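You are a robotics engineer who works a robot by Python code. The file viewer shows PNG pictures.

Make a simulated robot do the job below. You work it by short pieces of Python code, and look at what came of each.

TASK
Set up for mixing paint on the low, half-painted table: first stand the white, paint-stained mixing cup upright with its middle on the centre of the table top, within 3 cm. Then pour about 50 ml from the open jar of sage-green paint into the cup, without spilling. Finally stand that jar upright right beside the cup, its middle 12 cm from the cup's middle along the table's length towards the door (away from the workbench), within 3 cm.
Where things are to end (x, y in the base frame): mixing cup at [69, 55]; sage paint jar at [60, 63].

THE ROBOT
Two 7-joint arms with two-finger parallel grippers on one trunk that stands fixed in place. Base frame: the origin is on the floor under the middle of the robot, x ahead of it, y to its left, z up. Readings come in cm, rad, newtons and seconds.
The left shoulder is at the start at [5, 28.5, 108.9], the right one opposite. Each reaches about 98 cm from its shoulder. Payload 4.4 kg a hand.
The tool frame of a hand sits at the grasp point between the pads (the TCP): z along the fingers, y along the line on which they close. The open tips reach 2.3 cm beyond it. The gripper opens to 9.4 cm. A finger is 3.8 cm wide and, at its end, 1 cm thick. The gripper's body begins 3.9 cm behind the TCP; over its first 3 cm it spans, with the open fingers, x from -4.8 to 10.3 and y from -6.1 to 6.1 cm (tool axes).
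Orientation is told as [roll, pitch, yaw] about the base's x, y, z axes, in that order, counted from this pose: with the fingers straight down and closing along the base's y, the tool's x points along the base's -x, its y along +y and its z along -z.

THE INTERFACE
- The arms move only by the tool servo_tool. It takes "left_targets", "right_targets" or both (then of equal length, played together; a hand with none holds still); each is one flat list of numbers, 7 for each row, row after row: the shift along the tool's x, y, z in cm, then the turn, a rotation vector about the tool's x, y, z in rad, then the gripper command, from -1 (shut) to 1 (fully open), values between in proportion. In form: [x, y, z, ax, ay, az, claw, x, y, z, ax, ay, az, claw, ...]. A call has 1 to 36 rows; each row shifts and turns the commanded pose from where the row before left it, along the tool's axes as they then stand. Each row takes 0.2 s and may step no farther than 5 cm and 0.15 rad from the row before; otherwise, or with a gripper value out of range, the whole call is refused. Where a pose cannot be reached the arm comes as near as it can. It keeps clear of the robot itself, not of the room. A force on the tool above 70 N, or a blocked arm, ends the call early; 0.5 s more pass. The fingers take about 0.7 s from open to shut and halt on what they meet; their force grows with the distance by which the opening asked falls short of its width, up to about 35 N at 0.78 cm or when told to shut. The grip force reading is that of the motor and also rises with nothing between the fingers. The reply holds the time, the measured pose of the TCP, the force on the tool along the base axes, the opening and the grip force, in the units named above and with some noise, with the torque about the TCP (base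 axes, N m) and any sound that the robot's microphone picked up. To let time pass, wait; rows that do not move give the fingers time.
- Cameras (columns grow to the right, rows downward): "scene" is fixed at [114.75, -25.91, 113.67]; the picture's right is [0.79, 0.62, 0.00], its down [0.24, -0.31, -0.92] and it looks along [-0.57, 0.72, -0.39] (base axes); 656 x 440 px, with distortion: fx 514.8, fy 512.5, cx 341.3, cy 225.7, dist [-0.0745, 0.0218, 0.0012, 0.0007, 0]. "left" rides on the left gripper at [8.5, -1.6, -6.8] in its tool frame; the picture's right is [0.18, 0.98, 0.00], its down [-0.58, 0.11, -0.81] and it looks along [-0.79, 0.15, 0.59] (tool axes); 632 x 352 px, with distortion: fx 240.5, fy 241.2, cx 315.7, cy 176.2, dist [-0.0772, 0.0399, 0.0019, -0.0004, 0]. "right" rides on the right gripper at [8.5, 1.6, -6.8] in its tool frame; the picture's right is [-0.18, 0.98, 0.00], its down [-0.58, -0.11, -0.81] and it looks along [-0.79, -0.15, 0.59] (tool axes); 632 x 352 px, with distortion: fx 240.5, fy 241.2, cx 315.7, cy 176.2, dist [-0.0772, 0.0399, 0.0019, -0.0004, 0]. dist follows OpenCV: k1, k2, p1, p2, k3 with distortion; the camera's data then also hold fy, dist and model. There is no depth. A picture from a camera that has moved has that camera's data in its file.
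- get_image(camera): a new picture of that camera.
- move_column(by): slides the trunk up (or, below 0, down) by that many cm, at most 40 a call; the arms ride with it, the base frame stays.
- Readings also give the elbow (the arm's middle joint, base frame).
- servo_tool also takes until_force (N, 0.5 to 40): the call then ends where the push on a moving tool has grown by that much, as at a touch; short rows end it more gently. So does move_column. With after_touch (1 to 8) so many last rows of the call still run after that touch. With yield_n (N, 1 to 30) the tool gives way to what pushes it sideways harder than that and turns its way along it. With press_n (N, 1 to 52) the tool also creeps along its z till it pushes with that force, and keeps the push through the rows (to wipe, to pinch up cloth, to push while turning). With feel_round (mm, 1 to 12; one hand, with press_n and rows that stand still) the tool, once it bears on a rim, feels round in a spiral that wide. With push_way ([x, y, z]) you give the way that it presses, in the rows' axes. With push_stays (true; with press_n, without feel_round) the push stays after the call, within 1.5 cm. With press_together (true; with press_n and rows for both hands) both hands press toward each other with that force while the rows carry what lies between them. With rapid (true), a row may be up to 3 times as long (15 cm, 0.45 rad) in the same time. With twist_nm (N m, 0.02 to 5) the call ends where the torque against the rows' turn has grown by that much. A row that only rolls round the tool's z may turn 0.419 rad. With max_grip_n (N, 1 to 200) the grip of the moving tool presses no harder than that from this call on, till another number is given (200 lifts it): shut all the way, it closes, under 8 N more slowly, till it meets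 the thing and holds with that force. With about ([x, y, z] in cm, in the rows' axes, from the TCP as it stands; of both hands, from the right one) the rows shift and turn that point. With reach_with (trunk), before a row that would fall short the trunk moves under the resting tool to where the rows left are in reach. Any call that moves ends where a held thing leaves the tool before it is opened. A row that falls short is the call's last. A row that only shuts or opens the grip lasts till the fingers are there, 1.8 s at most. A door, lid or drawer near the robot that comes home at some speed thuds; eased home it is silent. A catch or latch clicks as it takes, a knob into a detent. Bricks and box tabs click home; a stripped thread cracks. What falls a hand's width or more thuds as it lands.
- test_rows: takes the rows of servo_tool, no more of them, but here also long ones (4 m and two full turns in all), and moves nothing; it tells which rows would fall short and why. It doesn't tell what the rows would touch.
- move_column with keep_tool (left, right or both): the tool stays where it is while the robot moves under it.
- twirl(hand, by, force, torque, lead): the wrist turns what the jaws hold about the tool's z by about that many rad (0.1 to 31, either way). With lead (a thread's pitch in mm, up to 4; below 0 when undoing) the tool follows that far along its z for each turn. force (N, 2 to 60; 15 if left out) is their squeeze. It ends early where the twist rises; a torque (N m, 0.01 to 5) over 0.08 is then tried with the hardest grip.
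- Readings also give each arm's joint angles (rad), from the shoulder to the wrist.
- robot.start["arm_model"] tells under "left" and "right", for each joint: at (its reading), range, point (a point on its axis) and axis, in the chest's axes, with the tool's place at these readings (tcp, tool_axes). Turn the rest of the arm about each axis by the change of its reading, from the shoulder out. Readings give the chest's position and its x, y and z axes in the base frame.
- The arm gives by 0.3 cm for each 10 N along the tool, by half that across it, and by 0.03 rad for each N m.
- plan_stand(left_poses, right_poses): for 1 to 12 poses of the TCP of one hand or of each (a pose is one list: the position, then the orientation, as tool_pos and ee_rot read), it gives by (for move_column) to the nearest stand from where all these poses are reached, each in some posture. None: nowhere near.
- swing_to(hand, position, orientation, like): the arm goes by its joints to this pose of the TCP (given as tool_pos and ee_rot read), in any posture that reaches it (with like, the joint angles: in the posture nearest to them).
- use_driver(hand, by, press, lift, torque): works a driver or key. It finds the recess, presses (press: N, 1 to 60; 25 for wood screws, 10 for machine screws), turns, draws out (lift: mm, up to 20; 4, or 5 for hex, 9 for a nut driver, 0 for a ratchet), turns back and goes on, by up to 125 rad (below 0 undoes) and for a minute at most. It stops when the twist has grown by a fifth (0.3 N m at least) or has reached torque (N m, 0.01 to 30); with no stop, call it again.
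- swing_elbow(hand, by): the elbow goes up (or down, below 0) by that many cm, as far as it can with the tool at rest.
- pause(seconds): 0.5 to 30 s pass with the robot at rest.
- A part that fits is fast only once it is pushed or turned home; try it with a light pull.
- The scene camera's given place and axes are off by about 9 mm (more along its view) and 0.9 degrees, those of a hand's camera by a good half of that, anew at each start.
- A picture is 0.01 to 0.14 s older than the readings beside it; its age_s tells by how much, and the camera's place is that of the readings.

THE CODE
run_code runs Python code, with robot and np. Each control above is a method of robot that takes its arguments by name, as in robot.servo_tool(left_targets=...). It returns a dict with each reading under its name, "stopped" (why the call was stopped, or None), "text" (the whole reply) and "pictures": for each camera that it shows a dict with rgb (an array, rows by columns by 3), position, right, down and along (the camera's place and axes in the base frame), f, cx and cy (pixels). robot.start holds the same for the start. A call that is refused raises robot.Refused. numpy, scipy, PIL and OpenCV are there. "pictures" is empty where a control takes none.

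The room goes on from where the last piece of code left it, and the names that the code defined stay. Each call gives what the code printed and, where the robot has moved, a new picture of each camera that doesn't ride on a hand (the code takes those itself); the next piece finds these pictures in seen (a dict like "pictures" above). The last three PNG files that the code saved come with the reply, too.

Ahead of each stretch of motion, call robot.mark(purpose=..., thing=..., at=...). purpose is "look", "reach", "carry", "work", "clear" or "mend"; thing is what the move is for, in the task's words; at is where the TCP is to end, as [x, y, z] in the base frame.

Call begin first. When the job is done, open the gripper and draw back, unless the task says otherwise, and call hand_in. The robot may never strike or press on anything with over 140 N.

Request:
begin()

```text
The code runs in /workdir/runs/start0.
clock: 0.0
left_tool_pos: [38.21, 50.0, 102.32]
left_ee_rot: [0.0, 0.001, 0.0]
left_contact_force: [0.3, 0.6, -0.3]
left_wrist_torque: [-0.03, 0.02, -0.01]
left_finger_gap: 9.39
left_grasp_force: 0.1
left_joint angles: [-0.07, 1.464, 0.414, 2.201, 1.689, -1.909, 0.623]
left_elbow: [6.77, 70.37, 104.91]
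right_tool_pos: [56.86, 1.26, 98.06]
right_ee_rot: [0.0, 0.001, 0.0]
right_contact_force: [-0.1, -0.4, 0.6]
right_wrist_torque: [0.0, 0.0, 0.03]
right_finger_gap: 9.4
right_grasp_force: 0.0
right_joint angles: [1.445, 0.227, -1.285, 1.599, -1.689, 1.829, -1.803]
right_elbow: [46.13, -35.88, 104.13]
trunk travel left (down, up): [-16.8, 39.6]
chest position: [-0.04, -0.08, 108.86]
chest axes: [[1.0, 0.0, 0.0], [0.0, 1.0, 0.0], [0.0, 0.0, 1.0]]
at 0 s; pictures: scene
```

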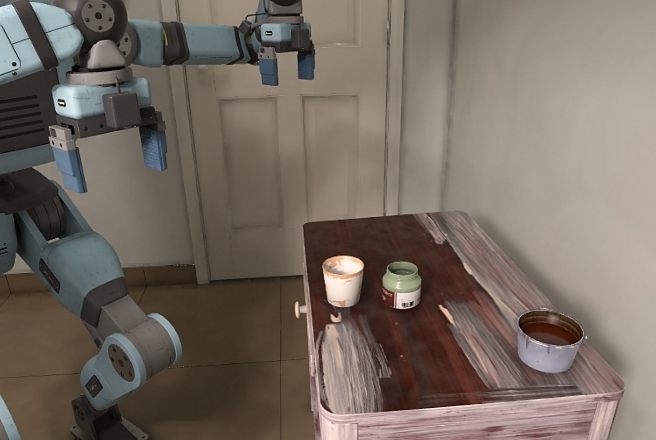

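```python
from PIL import Image
import cv2
print(robot.start.keys())
for c in ['scene','left','right']:
    r=robot.get_image(camera=c)
    p=r['pictures'][c]
    print({k:v for k,v in p.items() if k!='rgb'})
    globals()['p0_'+c]=p
    im=Image.fromarray(p['rgb']); im.resize((im.width*2,im.height*2),Image.LANCZOS).save(c+'.png')
print(robot.start['arm_model'])
print(r['text'])
```

```text
dict_keys(['stopped', 'text', 'clock', 'left_tool_pos', 'left_ee_rot', 'left_contact_force', 'left_wrist_torque', 'left_finger_gap', 'left_grasp_force', 'left_joint angles', 'left_elbow', 'right_tool_pos', 'right_ee_rot', 'right_contact_force', 'right_wrist_torque', 'right_finger_gap', 'right_grasp_force', 'right_joint angles', 'right_elbow', 'trunk travel left (down, up)', 'chest position', 'chest axes', 'pictures', 'arm_model'])
{'position': array([114.75, -25.91, 113.67]), 'right': array([0.7866, 0.6175, 0.    ]), 'down': array([ 0.2427, -0.3092, -0.9195]), 'along': array([-0.5677,  0.7233, -0.3931]), 'f': 514.8, 'cx': 341.3, 'cy': 225.7, 'fy': 512.5, 'dist': array([-0.0745,  0.0218,  0.0012,  0.0007,  0.    ]), 'model': 'radial', 'age_s': 0.103}
{'position': array([ 29.83,  48.33, 109.41]), 'right': array([-1.828e-01,  9.831e-01,  1.000e-04]), 'down': array([0.5819, 0.1082, 0.806 ]), 'along': array([ 0.7924,  0.1474, -0.5919]), 'f': 240.5, 'cx': 315.7, 'cy': 176.2, 'fy': 241.2, 'dist': array([-0.0772,  0.0399,  0.0019, -0.0004,  0.    ]), 'model': 'radial', 'age_s': 0.025}
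{'position': array([ 48.3 ,   2.68, 104.93]), 'right': array([1.852e-01, 9.827e-01, 1.000e-04]), 'down': array([ 0.5824, -0.1098,  0.8055]), 'along': array([ 0.7916, -0.1491, -0.5926]), 'f': 240.5, 'cx': 315.7, 'cy': 176.2, 'fy': 241.2, 'dist': array([-0.0772,  0.0399,  0.0019, -0.0004,  0.    ]), 'model': 'radial', 'age_s': 0.046}
{'left': {'at': [-0.06981, 1.46485, 0.41382, 2.20034, 1.69035, -1.90991, 0.62361], 'range': [[-1.15192, 2.96706], [-0.40143, 2.56563], [-2.56563, 2.56563], [0.03491, 2.51327], [-2.86234, 2.86234], [-2.00713, 2.00713], [-3.00197, 3.00197]], 'point': [[5.0, 20.94, 0.0], [5.0, 28.5, 0.0], [4.91, 41.03, -1.33], [6.57, 70.35, -3.76], [17.46, 64.95, 0.73], [38.27, 49.96, 9.78], [38.27, 49.96, 4.28]], 'axis': [[0.0, -1.0, 0.0], [0.9976, 0.0, -0.0697], [0.0074, -0.9944, 0.1054], [0.3377, -0.0968, -0.9363], [-0.7651, 0.5512, -0.3329], [-0.5846, -0.8113, 0.0003], [0.0, 0.0004, 1.0]], 'slides': [False, False, False, False, False, False, False], 'tcp': [38.27, 49.96, -6.42], 'tool_axes': [[-1.0, 0.0007, 0.0], [0.0007, 1.0, -0.0004], [0.0, -0.0004, -1.0]]}, 'right': {'at': [1.44496, 0.22742, -1.28474, 1.59959, -1.69, 1.82998, -1.80275], 'range': [[-1.15192, 2.96706], [-0.40143, 2.56563], [-2.56563, 2.56563], [0.03491, 2.51327], [-2.86234, 2.86234], [-2.00713, 2.00713], [-3.00197, 3.00197]], 'point': [[5.0, -20.94, 0.0], [5.0, -28.5, 0.0], [17.18, -31.34, -1.54], [46.1, -36.1, -4.63], [50.89, -24.46, -1.58], [56.93, 1.13, 5.39], [56.93, 1.13, -0.11]], 'axis': [[0.0, -1.0, 0.0], [-0.1254, 0.0, -0.9921], [0.9665, -0.2255, -0.1222], [0.0572, -0.2749, 0.9598], [0.2221, 0.9408, 0.2562], [-0.9732, 0.2298, -0.0001], [0.0001, 0.0, -1.0]], 'slides': [False, False, False, False, False, False, False], 'tcp': [56.93, 1.13, -10.81], 'tool_axes': [[-1.0, 0.0, -0.0001], [0.0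, 1.0, 0.0], [0.0001, 0.0, -1.0]]}}
taken
at 0 s; pictures: scene.png, left.png, right.png
```

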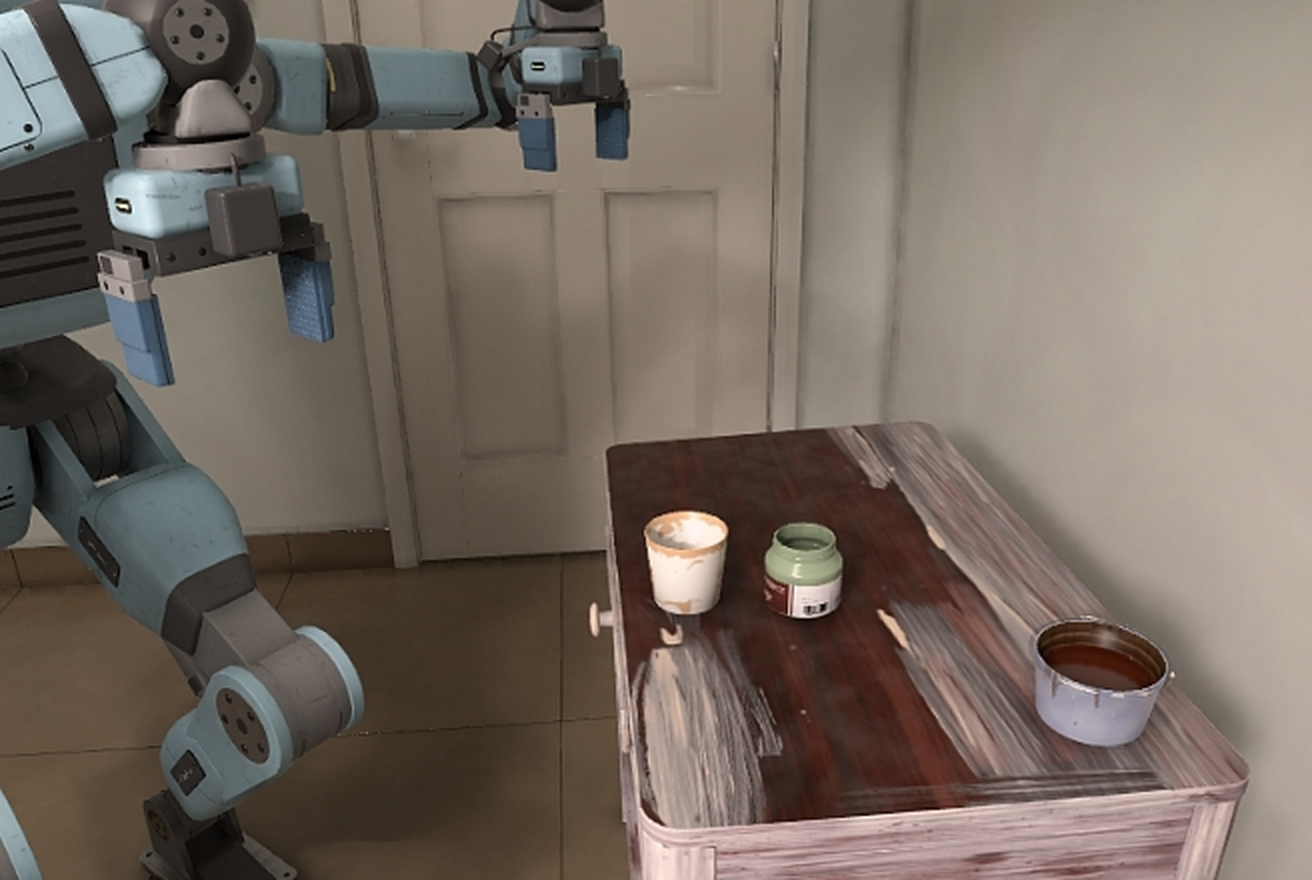

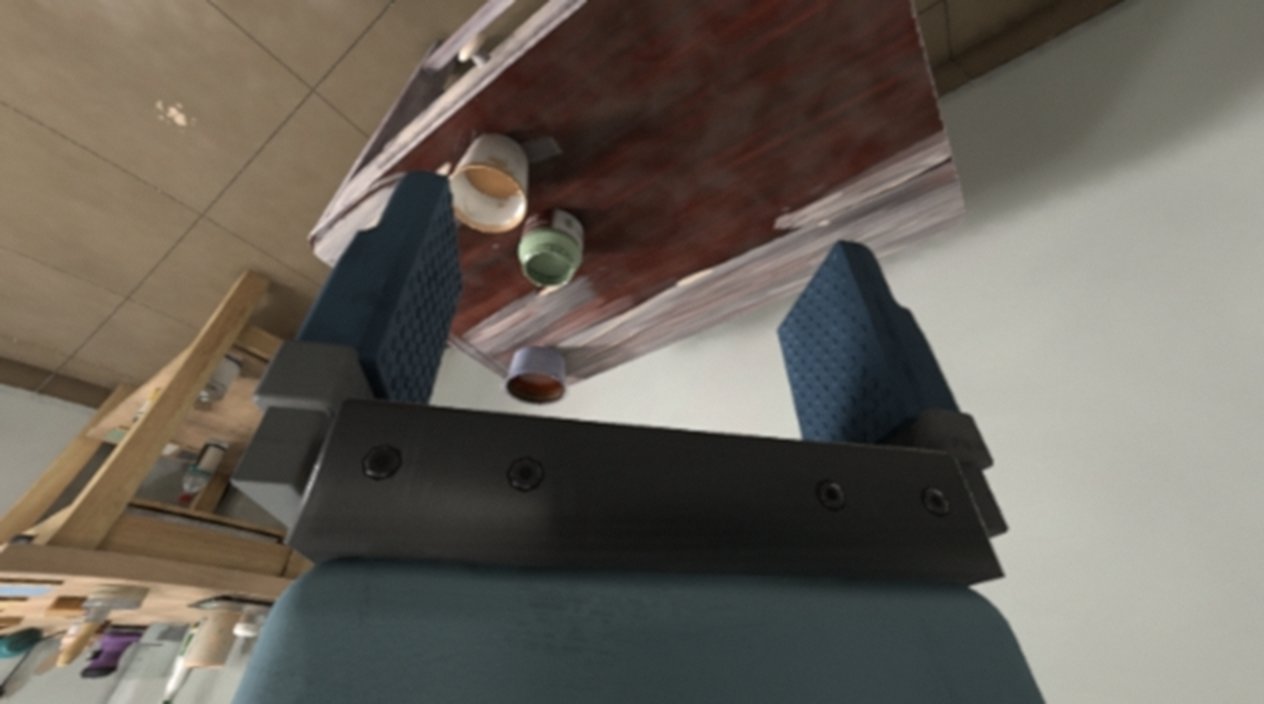

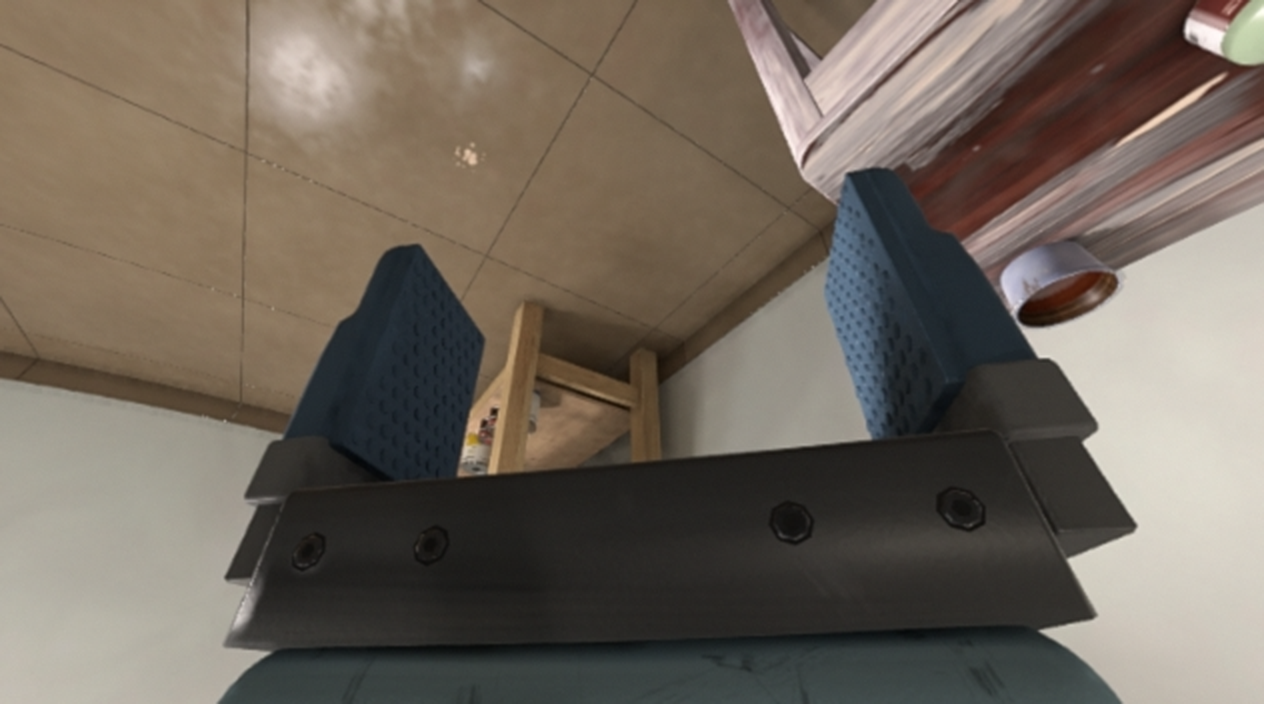

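```python
def crop(p,x0,y0,x1,y1,s,name,grid=10):
    im=Image.fromarray(p['rgb'][y0:y1,x0:x1]).resize(((x1-x0)*s,(y1-y0)*s),Image.BICUBIC)
    a=np.array(im).copy()
    if grid:
        for x in range((x0//grid+1)*grid,x1,grid):
            X=int((x-x0+0.5)*s); cv2.line(a,(X,0),(X,8),(255,255,0),1); cv2.putText(a,str(x),(X-12,20),0,0.4,(255,255,0),1)
            for y in range((y0//grid+1)*grid,y1,grid):
                cv2.circle(a,(X,int((y-y0+0.5)*s)),1,(0,255,255),-1)
        for y in range((y0//grid+1)*grid,y1,grid):
            Y=int((y-y0+0.5)*s); cv2.line(a,(0,Y),(8,Y),(255,255,0),1); cv2.putText(a,str(y),(10,Y+4),0,0.4,(255,255,0),1)
    Image.fromarray(a).save(name)
def K(p): return np.array([[p['f'],0,p['cx']],[0,p['fy'],p['cy']],[0,0,1]])
def Rc(p): return np.array([p['right'],p['down'],p['along']]).T
def ray(p,u,v):
    q=cv2.undistortPoints(np.array([[[u,v]]],float),K(p),np.array(p['dist']))[0,0]
    d=Rc(p)@np.array([q[0],q[1],1]); return np.array(p['position'],float),d/np.linalg.norm(d)
def proj(p,P):
    P=np.atleast_2d(np.array(P,float)); Q=(P-p['position'])@Rc(p)
    return cv2.projectPoints(Q,np.zeros(3),np.zeros(3),K(p),np.array(p['dist']))[0][:,0]
def onz(p,u,v,z):
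    o,d=ray(p,u,v); return o+d*(z-o[2])/d[2]
def tri(*obs):
    A=np.zeros((3,3));b=np.zeros(3);rs=[ray(*o) for o in obs]
    for o,d in rs:
        M=np.eye(3)-np.outer(d,d);A+=M;b+=M@o
    P=np.linalg.solve(A,b)
    return P,[round(np.linalg.norm(np.cross(P-o,d)),2) for o,d in rs]
crop(p0_scene,305,240,440,325,9,'a.png')
crop(p0_left,205,50,315,160,9,'b.png')
```

```text
at 0 s; pictures: a.png, b.png
```

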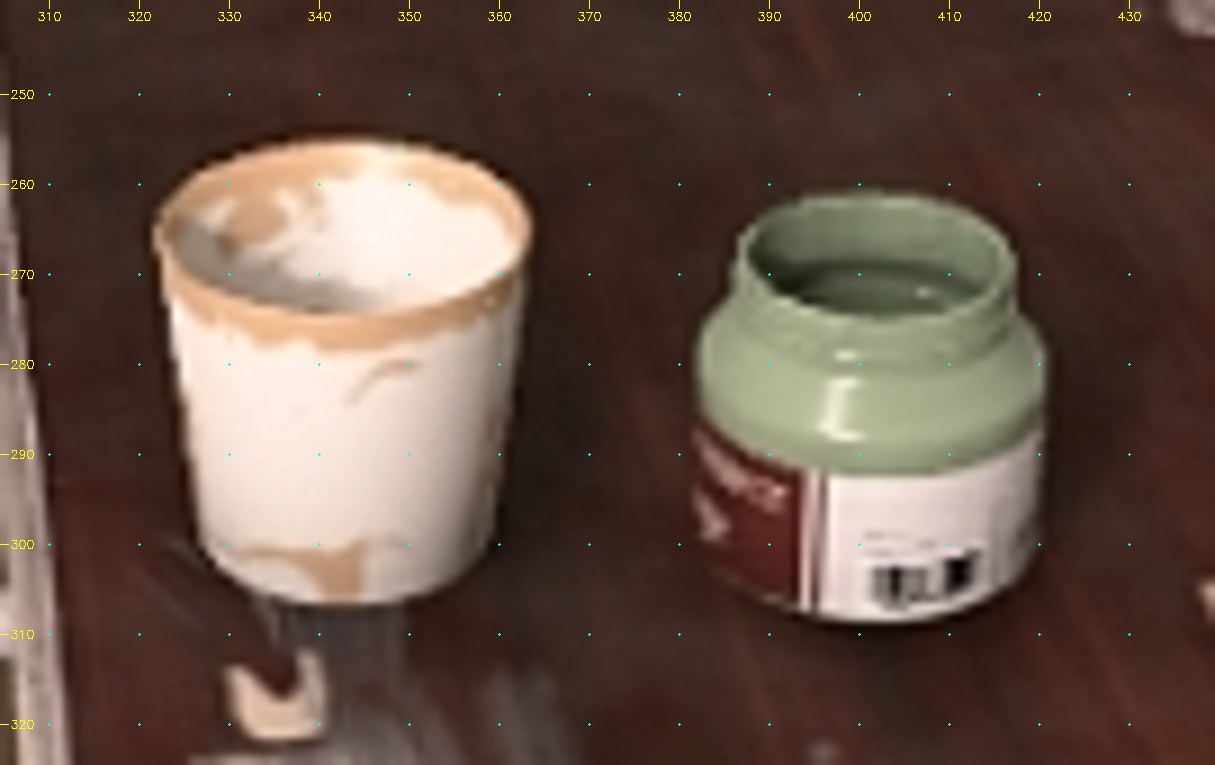

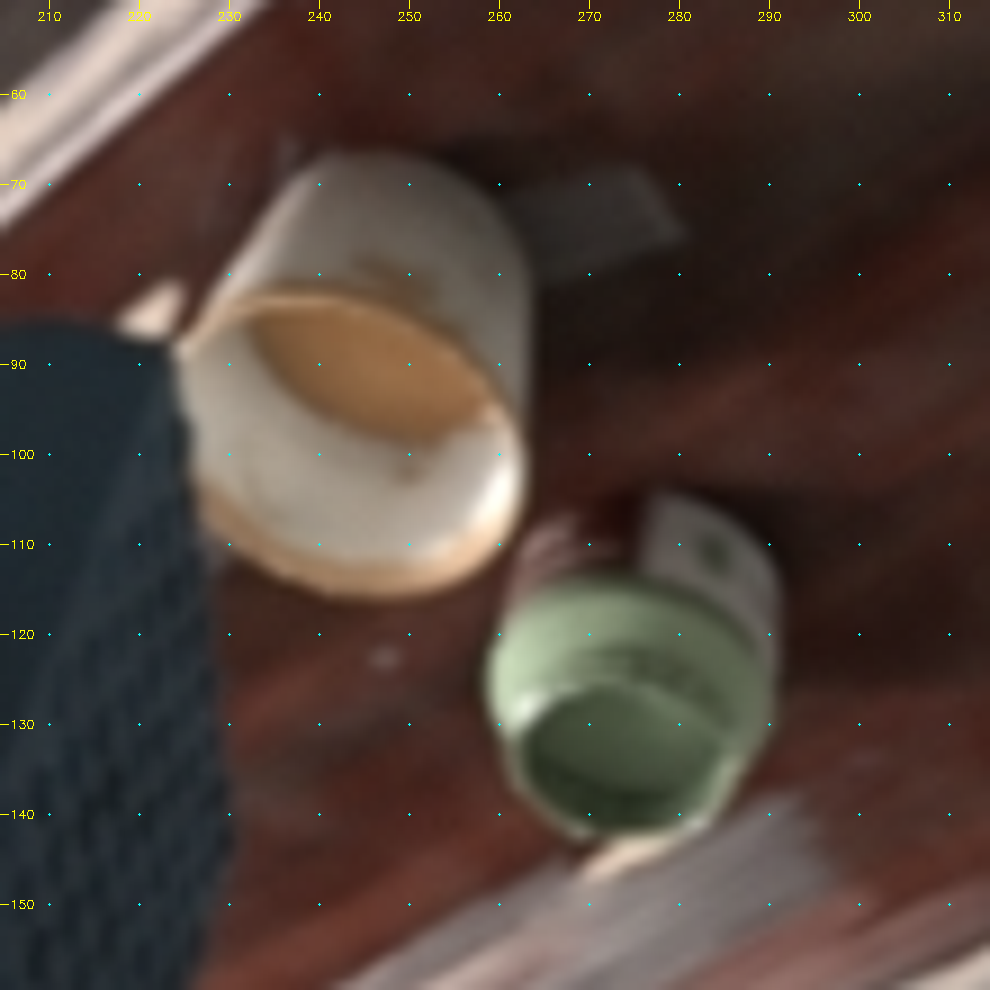

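```python
np.set_printoptions(precision=2,suppress=True,linewidth=150)
S,L,Rr=p0_scene,p0_left,p0_right
print('cup rim',tri((S,342.7,265),(L,243,99)))
print('jar rim',tri((S,402,268),(L,274,134.3)))
print('spot',tri((S,396,323.3),(L,247.3,122.7),(Rr,548,34.5)))
print('tin',tri((S,550.5,327),(L,268,193.5),(Rr,533,149)))
print('knob',tri((S,297,309.5),(L,236,23)))
crop(S,290,195,656,440,4,'a.png',20)
crop(L,140,0,500,210,4,'b.png',20)
crop(Rr,360,0,632,180,5,'c.png',20)
```

```text
cup rim (array([61.92, 40.11, 69.12]), [np.float64(1.13), np.float64(1.13)])
jar rim (array([71.06, 46.55, 68.67]), [np.float64(0.98), np.float64(0.98)])
spot (array([74.18, 39.29, 61.6 ]), [np.float64(1.43), np.float64(0.83), np.float64(0.94)])
tin (array([98.56, 45.98, 67.39]), [np.float64(1.12), np.float64(0.84), np.float64(0.9)])
knob (array([52.53, 37.11, 57.46]), [np.float64(1.17), np.float64(1.17)])
at 0 s; pictures: a.png, b.png, c.png
```

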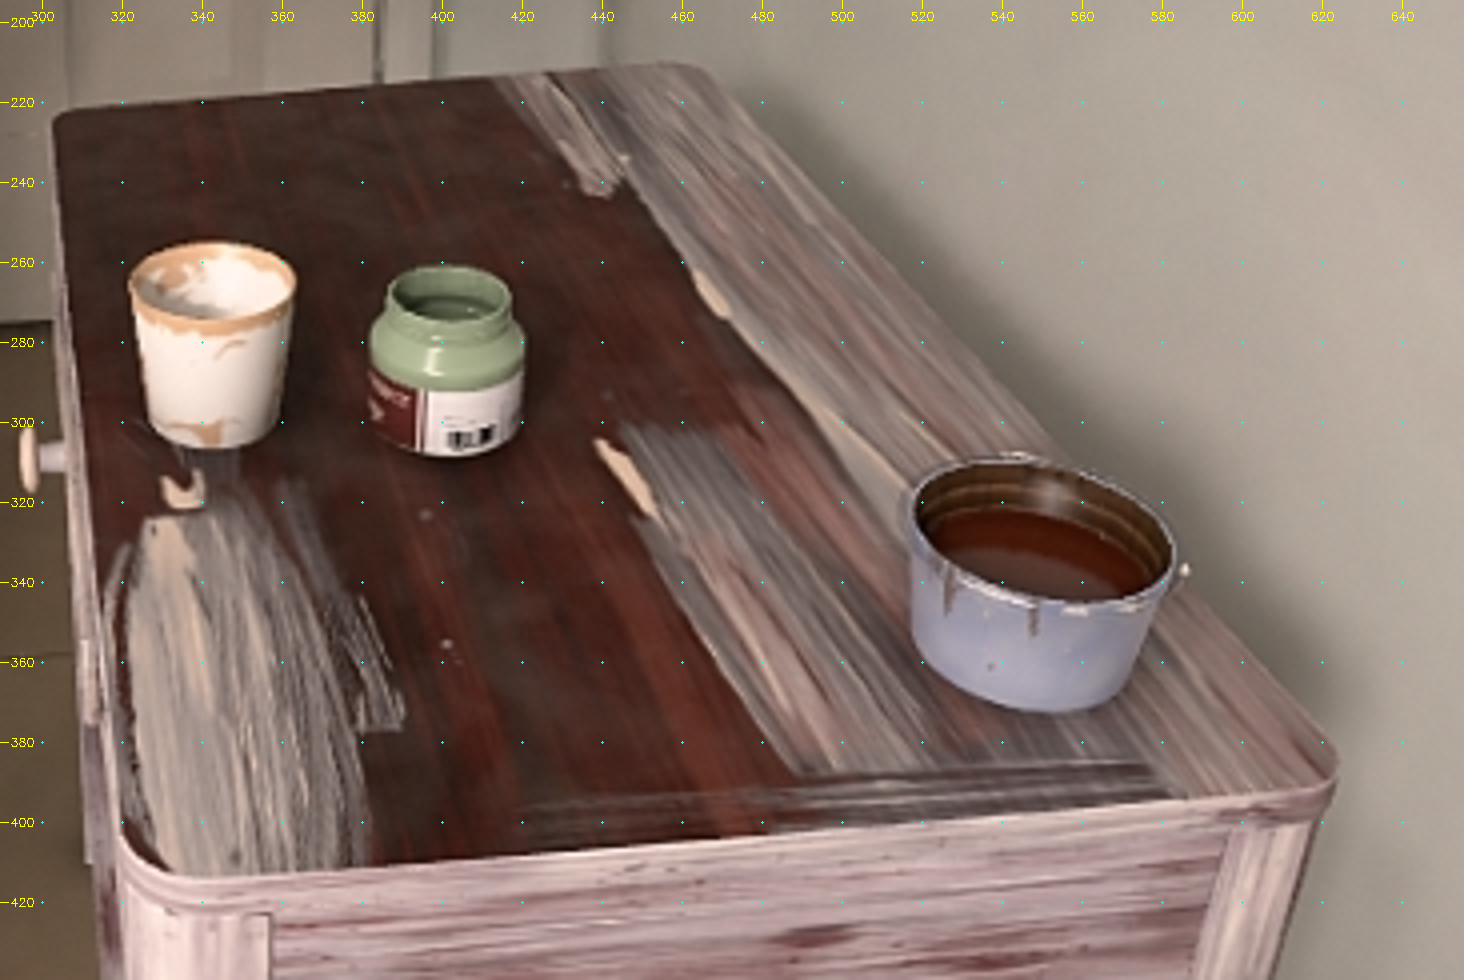

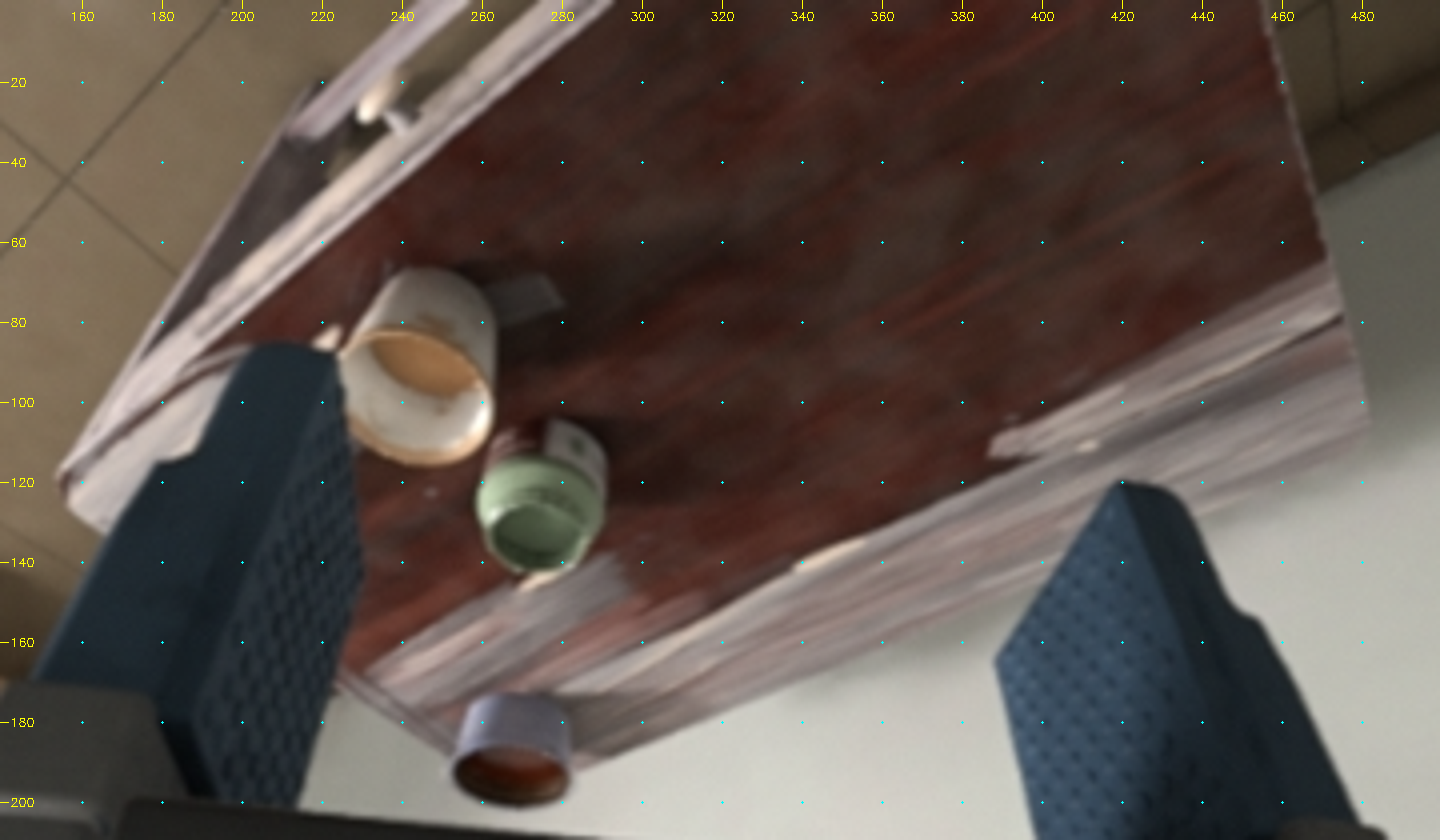

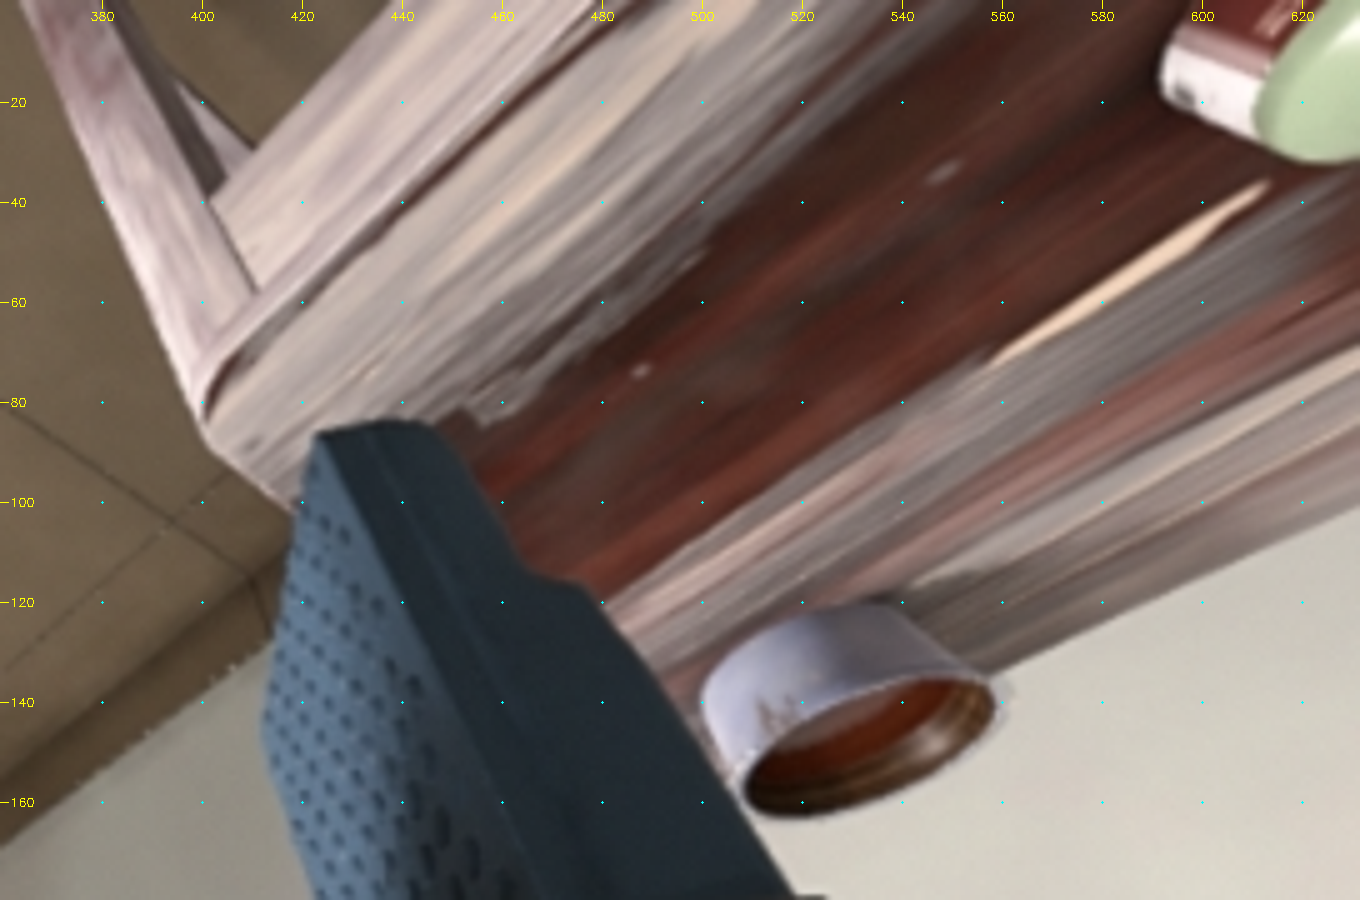

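```python
crop(S,40,110,180,205,9,'a.png',10)
crop(S,245,35,330,95,14,'b.png',10)
crop(L,170,70,500,230,4,'c.png',10)
for h in ['left','right']:
    t=np.array(robot.start[h+'_tool_pos'])
    for sy in(-1,1):
        print(h,sy,[ (sx,yy,proj(S,t+[sx*1.9,sy*yy,-2.3])[0].round(1).tolist()) for sx in(-1,1) for yy in (4.7,5.7)])
t=np.array(robot.start['left_tool_pos'])
for sy in(-1,1):
    print(sy,[ (sx,yy,proj(L,t+[sx*1.9,sy*yy,-2.3])[0].round(1).tolist()) for sx in(-1,1) for yy in (4.7,5.7)])
```

```text
left -1 [(-1, 4.7, [252.1, 83.0]), (-1, 5.7, [248.4, 83.5]), (1, 4.7, [265.5, 84.5]), (1, 5.7, [261.7, 85.1])]
left 1 [(-1, 4.7, [285.0, 78.1]), (-1, 5.7, [288.3, 77.7]), (1, 4.7, [298.3, 79.5]), (1, 5.7, [301.5, 79.0])]
right -1 [(-1, 4.7, [50.4, 182.3]), (-1, 5.7, [41.5, 184.5]), (1, 4.7, [65.6, 188.9]), (1, 5.7, [56.5, 191.3])]
right 1 [(-1, 4.7, [124.7, 163.6]), (-1, 5.7, [131.8, 161.8]), (1, 4.7, [141.3, 168.8]), (1, 5.7, [148.4, 166.9])]
-1 [(-1, 4.7, [220.1, 81.4]), (-1, 5.7, [196.4, 78.0]), (1, 4.7, [228.5, 141.8]), (1, 5.7, [210.2, 139.7])]
1 [(-1, 4.7, [418.7, 113.1]), (-1, 5.7, [436.6, 116.3]), (1, 4.7, [387.1, 161.6]), (1, 5.7, [402.0, 163.5])]
at 0 s; pictures: a.png, b.png, c.png
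```

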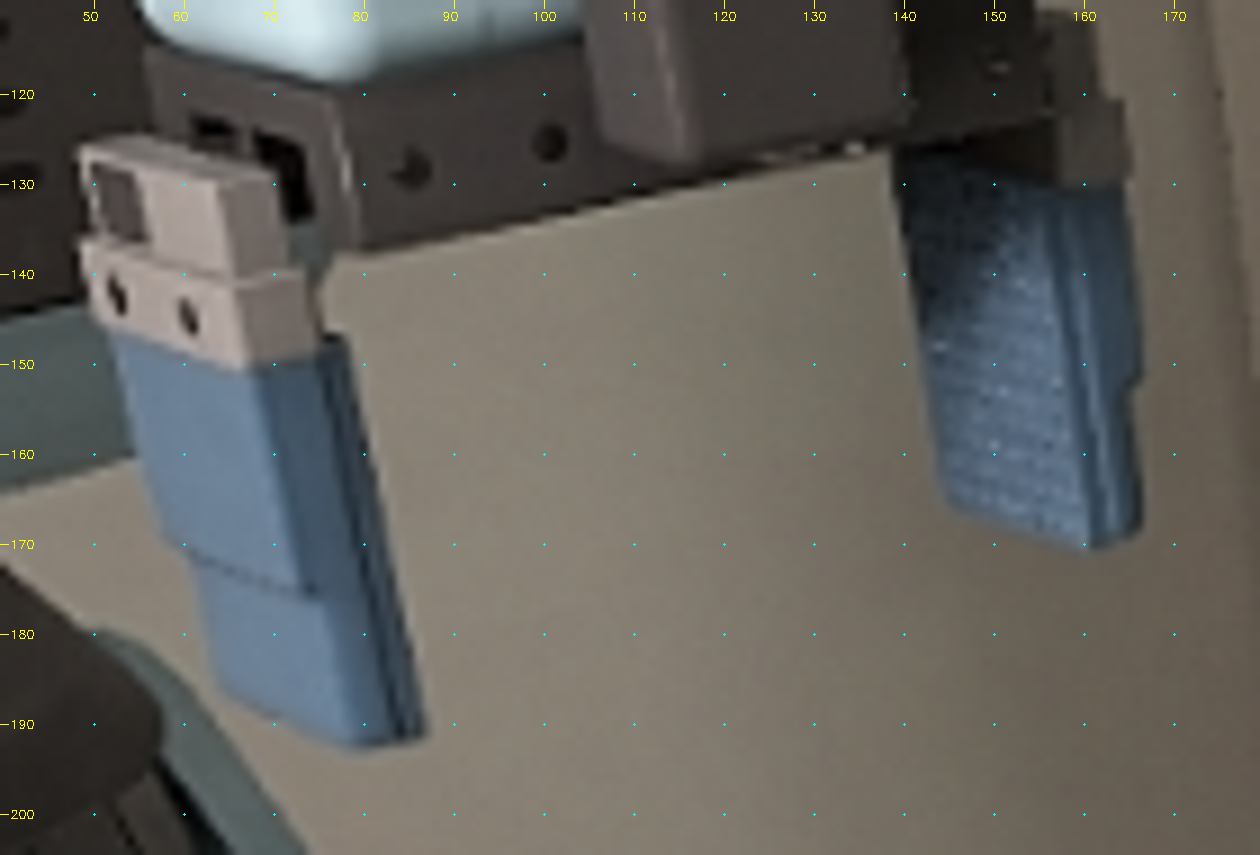

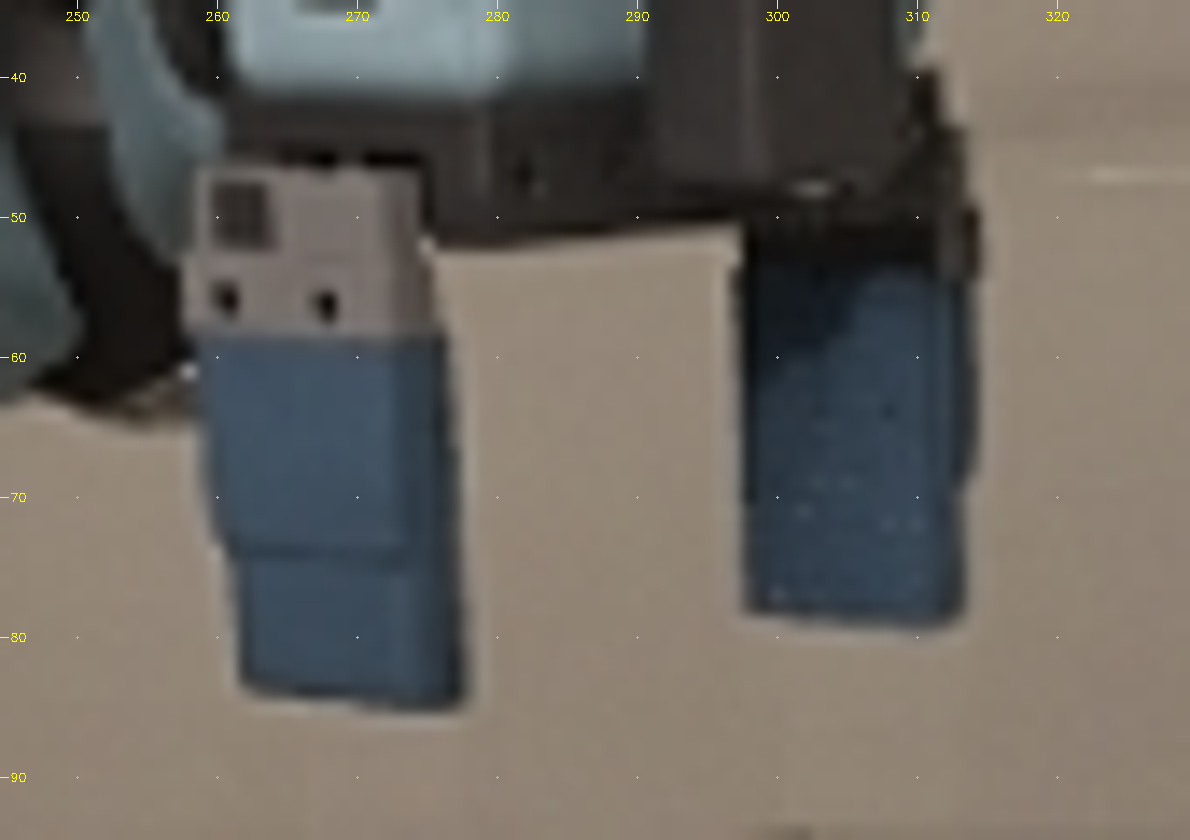

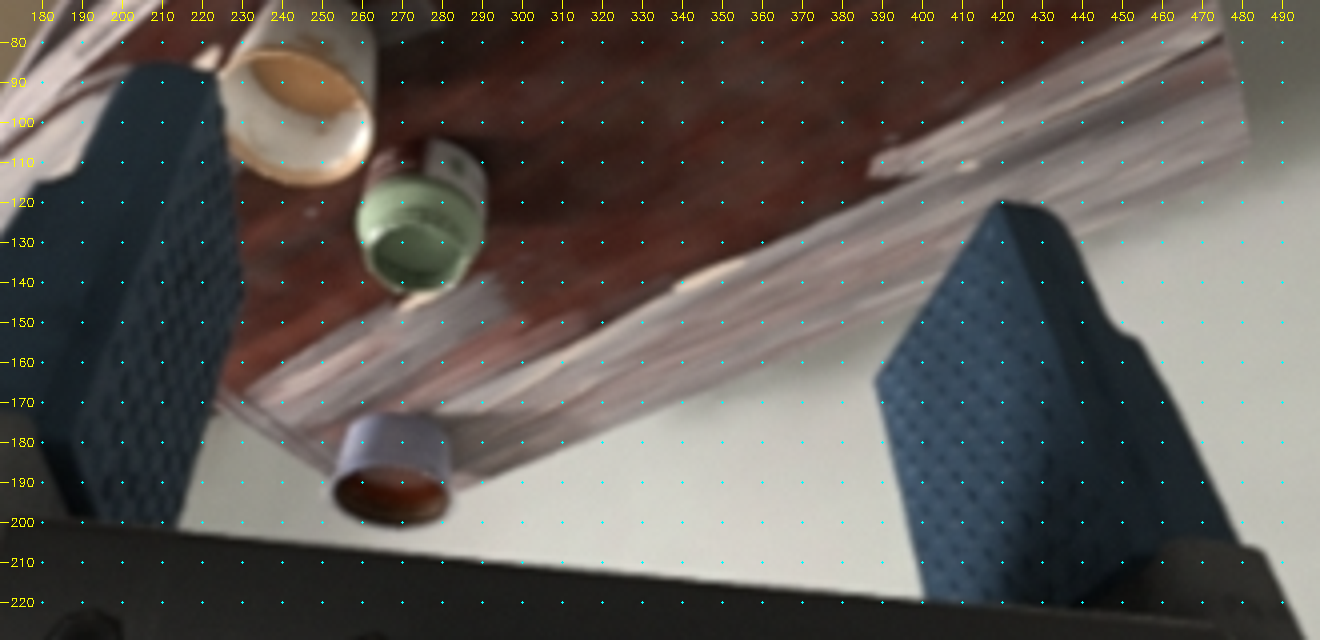

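```python
from scipy.spatial.transform import Rotation as Rot
from scipy.optimize import least_squares
R0=np.diag([-1.,1,-1])
def Rtool(rpy): return Rot.from_euler('xyz',rpy).as_matrix()@R0
def rpy_of(R): return Rot.from_matrix(R@R0.T).as_euler('xyz')
def corr(p,c):
    q=dict(p); R=Rc(p); U,_,Vt=np.linalg.svd(R); R=U@Vt
    q['position']=np.array(p['position'])+R@c[:3]
    R2=R@Rot.from_rotvec(c[3:]).as_matrix()
    q['right'],q['down'],q['along']=R2.T
    return q
tl=np.array(robot.start['left_tool_pos']);tr=np.array(robot.start['right_tool_pos'])
fing=[('S',tr,1,-4.7,87,191.3),('S',tr,1,-5.7,78,193.3),('S',tr,-1,-5.7,63.5,186),('S',tr,-1,4.7,144.5,165.7),('S',tr,1,4.7,160.7,170.7),('S',tr,1,5.7,166.8,169),
('S',tl,1,-4.7,278,85),('S',tl,-1,-5.7,261.7,84),('S',tl,-1,4.7,297.7,78.2),('S',tl,1,5.7,313.4,79.2),
('L',tl,-1,-4.7,223,87),('L',tl,1,-4.7,230.5,143),('L',tl,-1,4.7,419,119.3),('L',tl,1,4.7,388.2,165),
('R',tr,-1,4.7,423,86.3),('R',tr,1,4.7,411.7,143),('R',tr,-1,-4.7,209.5,121.7),('R',tr,1,-4.7,242.3,169.5)]
pts={'s1':(1,{'S':(396,323.2),'L':(247.3,122.7),'R':(548,34.3)}),
's2':(1,{'S':(401,355.5),'R':(487.7,73.8)}),
'st1':(1,{'S':(438.5,304.5),'R':(613,36)}),
'st2':(1,{'S':(453,323),'R':(558,72),'L':(269.7,146.7)}),
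'b1':(1,{'S':(445.5,234.3),'L':(411.5,110.7)}),
'b2':(1,{'S':(431,240.5),'L':(392.5,104)}),
'k2':(1,{'S':(471.5,274),'L':(338,141.7)}),
'dk':(1,{'S':(348.3,409),'R':(410.3,88)}),
'cup':(0,{'S':(342.7,265),'L':(243,99)}),
'jar':(0,{'S':(402,268),'L':(274,134.3)}),
'tin':(0,{'S':(550,327),'L':(267.5,193.5),'R':(533.5,148.7)})}
names=list(pts)
base={'S':S,'L':L,'R':Rr}
def res(x):
    cs={'S':x[0:6],'L':x[6:12],'R':x[12:18]}; zt=x[18]; hw=x[19]; tip=x[20]; P=x[21:].reshape(-1,3)
    cam={k:corr(base[k],cs[k]) for k in cs}
    r=[]
    r+=list(cs['S']/[.6,.6,1,.01,.01,.01])
    for k in 'LR': r+=list(cs[k]/[.3,.3,.5,.007,.007,.007])
    r+=[(hw-1.85)/.1,(tip-2.3)/.07]
    for k,t,sx,y,u,v in fing:
        r+=list((proj(cam[k],t+[sx*hw,y,-tip])[0]-[u,v])/(0.9 if k=='S' else 2.))
    for n,Pp in zip(names,P):
        if pts[n][0]: r.append((Pp[2]-zt)/.03)
        for k,uv in pts[n][1].items(): r+=list((proj(cam[k],Pp)[0]-uv)/0.7)
    return np.array(r)
x0=np.r_[np.zeros(18),61,1.85,2.3,np.ravel([tri(*[(base[k],*uv) for k,uv in pts[n][1].items()])[0] for n in names])]
sol=least_squares(res,x0);x=sol.x
np.set_printoptions(precision=3)
print(x[:18].reshape(3,6),x[18:21],2*sol.cost,len(sol.fun)-len(x))
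sd=np.sqrt(np.diag(np.linalg.inv(sol.jac.T@sol.jac)))
for n,P,s in zip(names,x[21:].reshape(-1,3),sd[21:].reshape(-1,3)):print(n,P,s)
cS,cL,cR=x[0:6],x[6:12],x[12:18];zt=x[18]
Sc=corr(S,cS);Lc=corr(L,cL)
def line(a,b): return onz(Sc,*a,zt)[:2],onz(Sc,*b,zt)[:2]
E=[line((302.7,230),(319.5,398)),line((345,412.5),(605,391.7)),line((620,376),(469,215)),line((450,210.5),(312,221.7))]
def inter(a,b):
    t=np.linalg.solve(np.array([a[1]-a[0],b[0]-b[1]]).T,b[0]-a[0]);return a[0]+t[0]*(a[1]-a[0])
C=np.array([inter(E[i],E[(i+1)%4]) for i in range(4)]);print(C,C.mean(0))
for i in range(4):
    d=C[(i+1)%4]-C[i];print(np.linalg.norm(d),np.degrees(np.arctan2(d[1],d[0])))
```

```text
[[-1.116 -0.319 -0.711 -0.005 -0.015  0.005]
 [-0.103 -0.145 -0.081  0.002  0.002 -0.004]
 [ 0.079 -0.136  0.711  0.001  0.002  0.01 ]] [62.05   1.807  2.286] 25.424060976372804 60
s1 [73.394 38.429 62.05 ] [0.199 0.245 0.222]
s2 [79.066 31.219 62.053] [0.217 0.227 0.223]
st1 [76.251 48.588 62.051] [0.213 0.308 0.224]
st2 [81.388 44.508 62.052] [0.219 0.286 0.223]
b1 [61.793 78.112 62.049] [0.222 0.362 0.223]
b2 [60.871 72.654 62.051] [0.216 0.329 0.223]
k2 [75.865 63.251 62.049] [0.227 0.339 0.223]
dk [79.739 16.558 62.047] [0.228 0.173 0.222]
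cup [60.602 39.357 69.277] [0.196 0.209 0.198]
jar [69.548 45.887 68.814] [0.208 0.248 0.219]
tin [97.446 45.344 67.61 ] [0.243 0.329 0.279]
[[ 77.429  13.41 ]
 [110.758  45.188]
 [ 57.838  95.944]
 [ 28.832  62.038]] [68.714 54.145]
46.05051755447737 43.63444134393636
73.32580162737769 136.19597434353807
44.619431782654566 -130.5469562102892
68.74804612145088 -45.01852771052553
at 0 s; pictures: none, as the robot has not moved
```

```python
def circ(c,r,n=72,ax=None):
    a=np.linspace(0,2*np.pi,n,endpoint=False)
    P=np.c_[r*np.cos(a),r*np.sin(a),0*a]
    if ax is not None: P=P@ax.T
    return P+c
def overlay(p,curves,x0,y0,x1,y1,s,name,gain=1):
    a=np.array(Image.fromarray(np.clip(p['rgb'][y0:y1,x0:x1].astype(float)*gain,0,255).astype(np.uint8)).resize(((x1-x0)*s,(y1-y0)*s),Image.BICUBIC)).copy()
    for P in curves:
        for u,v in proj(p,P): 
            if abs(u)<5000 and abs(v)<5000: cv2.circle(a,(int((u-x0+.5)*s),int((v-y0+.5)*s)),1,(0,255,255),-1)
    Image.fromarray(a).save(name)
cup=np.array([60.6,39.36,62.05]);jar=np.array([69.55,45.89,62.05])
for c,w in((cup+[0,0,7.2],42.2),(cup,33),(jar+[0,0,6.8],31.3),(jar+[0,0,4],38.7)):
    print(w/514.8*((c-Sc['position'])@Sc['along']))
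Z=np.array([0,0,1.])
cv=[circ(cup+7.2*Z,3.85),circ(cup,3.1),circ(jar+6.75*Z,2.85),circ(jar+5.6*Z,2.85),circ(jar+4.5*Z,3.55),circ(jar+.1*Z,3.55)]
overlay(Sc,cv,305,240,440,325,9,'a.png');overlay(Lc,cv,205,50,315,160,9,'b.png',1.4)
```

```text
7.88312473890563
6.347881770300204
5.8250151526847365
7.285795340322235
at 0 s; pictures: a.png, b.png
```

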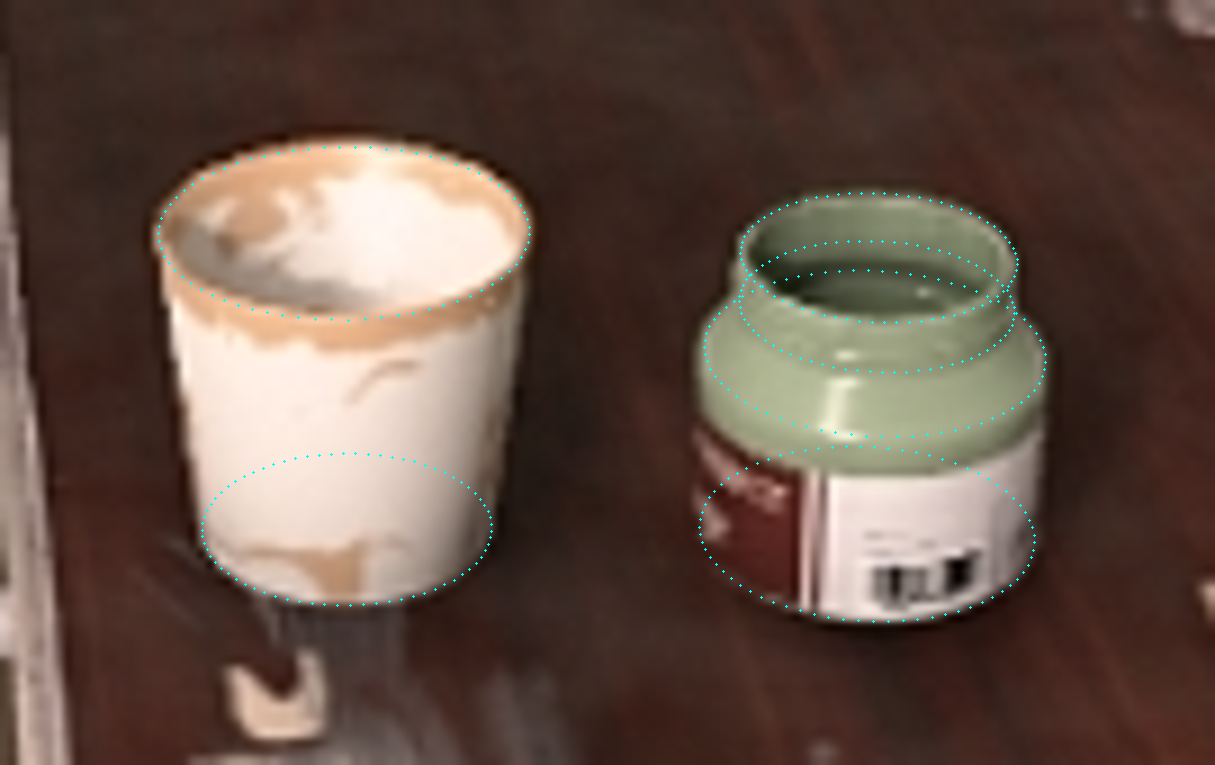

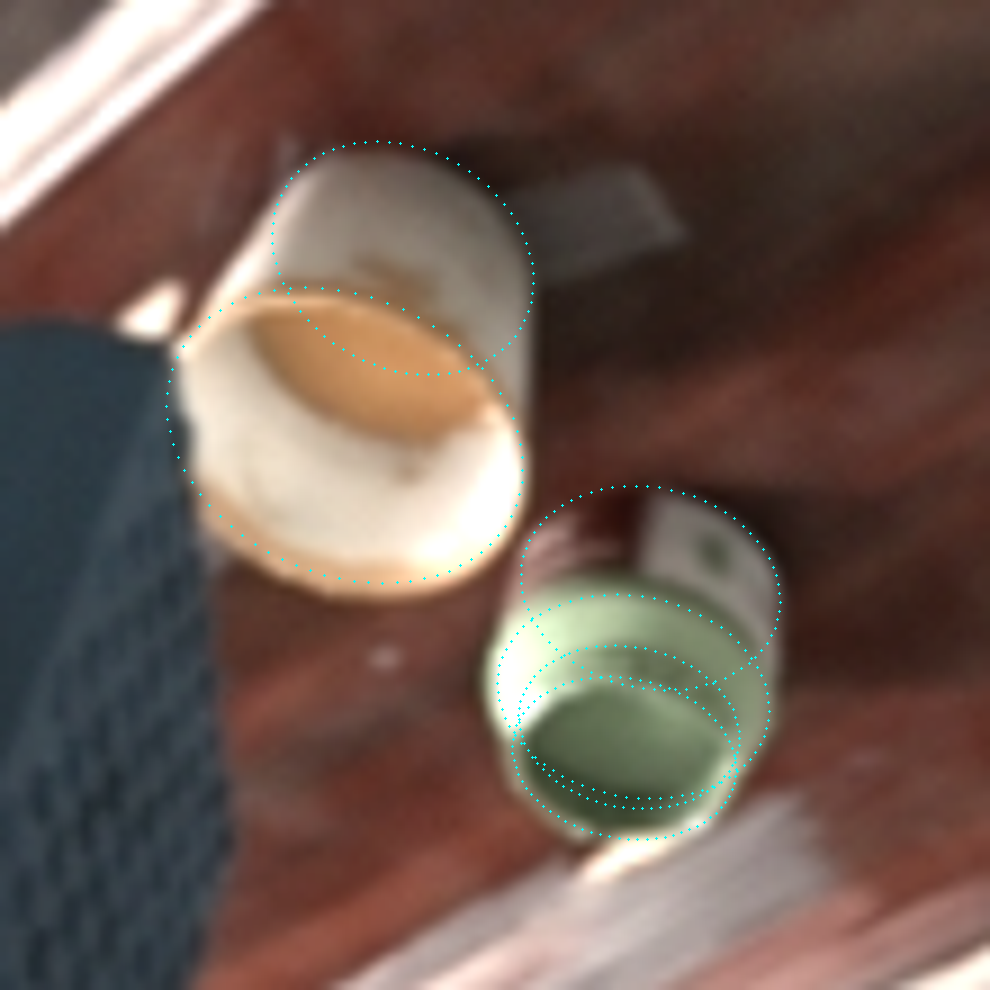

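```python
def Raz(az,pitch):
    a,p=np.radians(az),np.radians(pitch)
    f=np.array([np.cos(a),np.sin(a),0])
    z=f*np.cos(p)-Z*np.sin(p); xx=f*np.sin(p)+Z*np.cos(p)
    return np.array([xx,np.cross(z,xx),z]).T
def fdir(az): return np.array([np.cos(np.radians(az)),np.sin(np.radians(az)),0])
def rows_of(start,poses):
    P,R=start;out=[]
    for P2,R2,g in poses:
        out+=list(R.T@(np.array(P2)-P))+list(Rot.from_matrix(R.T@R2).as_rotvec())+[float(g)]
        P,R=np.array(P2,float),R2
    return [float(v) for v in out]
last=robot.start
def cur(): return np.array(last['left_tool_pos'],float),Rtool(last['left_ee_rot'])
cupT=np.array([68.9,55.0,62.05]);jarT=cupT+12*fdir(136.5)
print(jarT)
W=[(cup+14*Z,Raz(65,90),1),(cup+6.2*Z,Raz(65,90),1),(cup+15*Z,Raz(65,90),1),(cupT+15*Z,Raz(65,90),1),(cupT+6.2*Z,Raz(65,90),1),(cupT+14*Z,Raz(65,90),1),
(jar-8*fdir(62)+10*Z,Raz(62,30),1),(jar-.8*fdir(62)+3.75*Z,Raz(62,30),1),(jar-2*fdir(62)+12*Z,Raz(55,30),1),(cupT-6*fdir(45)+12*Z,Raz(45,60),1),(cupT-6*fdir(45)+12*Z,Raz(45,105),1),(cupT-6*fdir(45)+12*Z,Raz(45,30),1),(jarT+3.75*Z,Raz(30,30),1),(jarT-10*fdir(30)+12*Z,Raz(30,30),1)]
print(robot.test_rows(left_targets=rows_of(cur(),W))['text'])
# level of tan paint
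for h in(1.5,2,2.5,3):
    print(h,[round(np.linalg.norm(onz(Lc,u,v,62.05+h)[:2]-cup[:2]),2) for u,v in((251,99),(240,95),(233,88),(258,96.5))],3.0+0.75*h/7.3)
```

```text
[60.196 63.26  62.05 ]
every row is in reach
1.5 [np.float64(4.14), np.float64(3.93), np.float64(3.8), np.float64(3.79)] 3.154109589041096
2 [np.float64(3.78), np.float64(3.55), np.float64(3.52), np.float64(3.53)] 3.2054794520547945
2.5 [np.float64(3.42), np.float64(3.17), np.float64(3.25), np.float64(3.29)] 3.256849315068493
3 [np.float64(3.07), np.float64(2.79), np.float64(3.01), np.float64(3.09)] 3.308219178082192
at 0 s; pictures: scene
```

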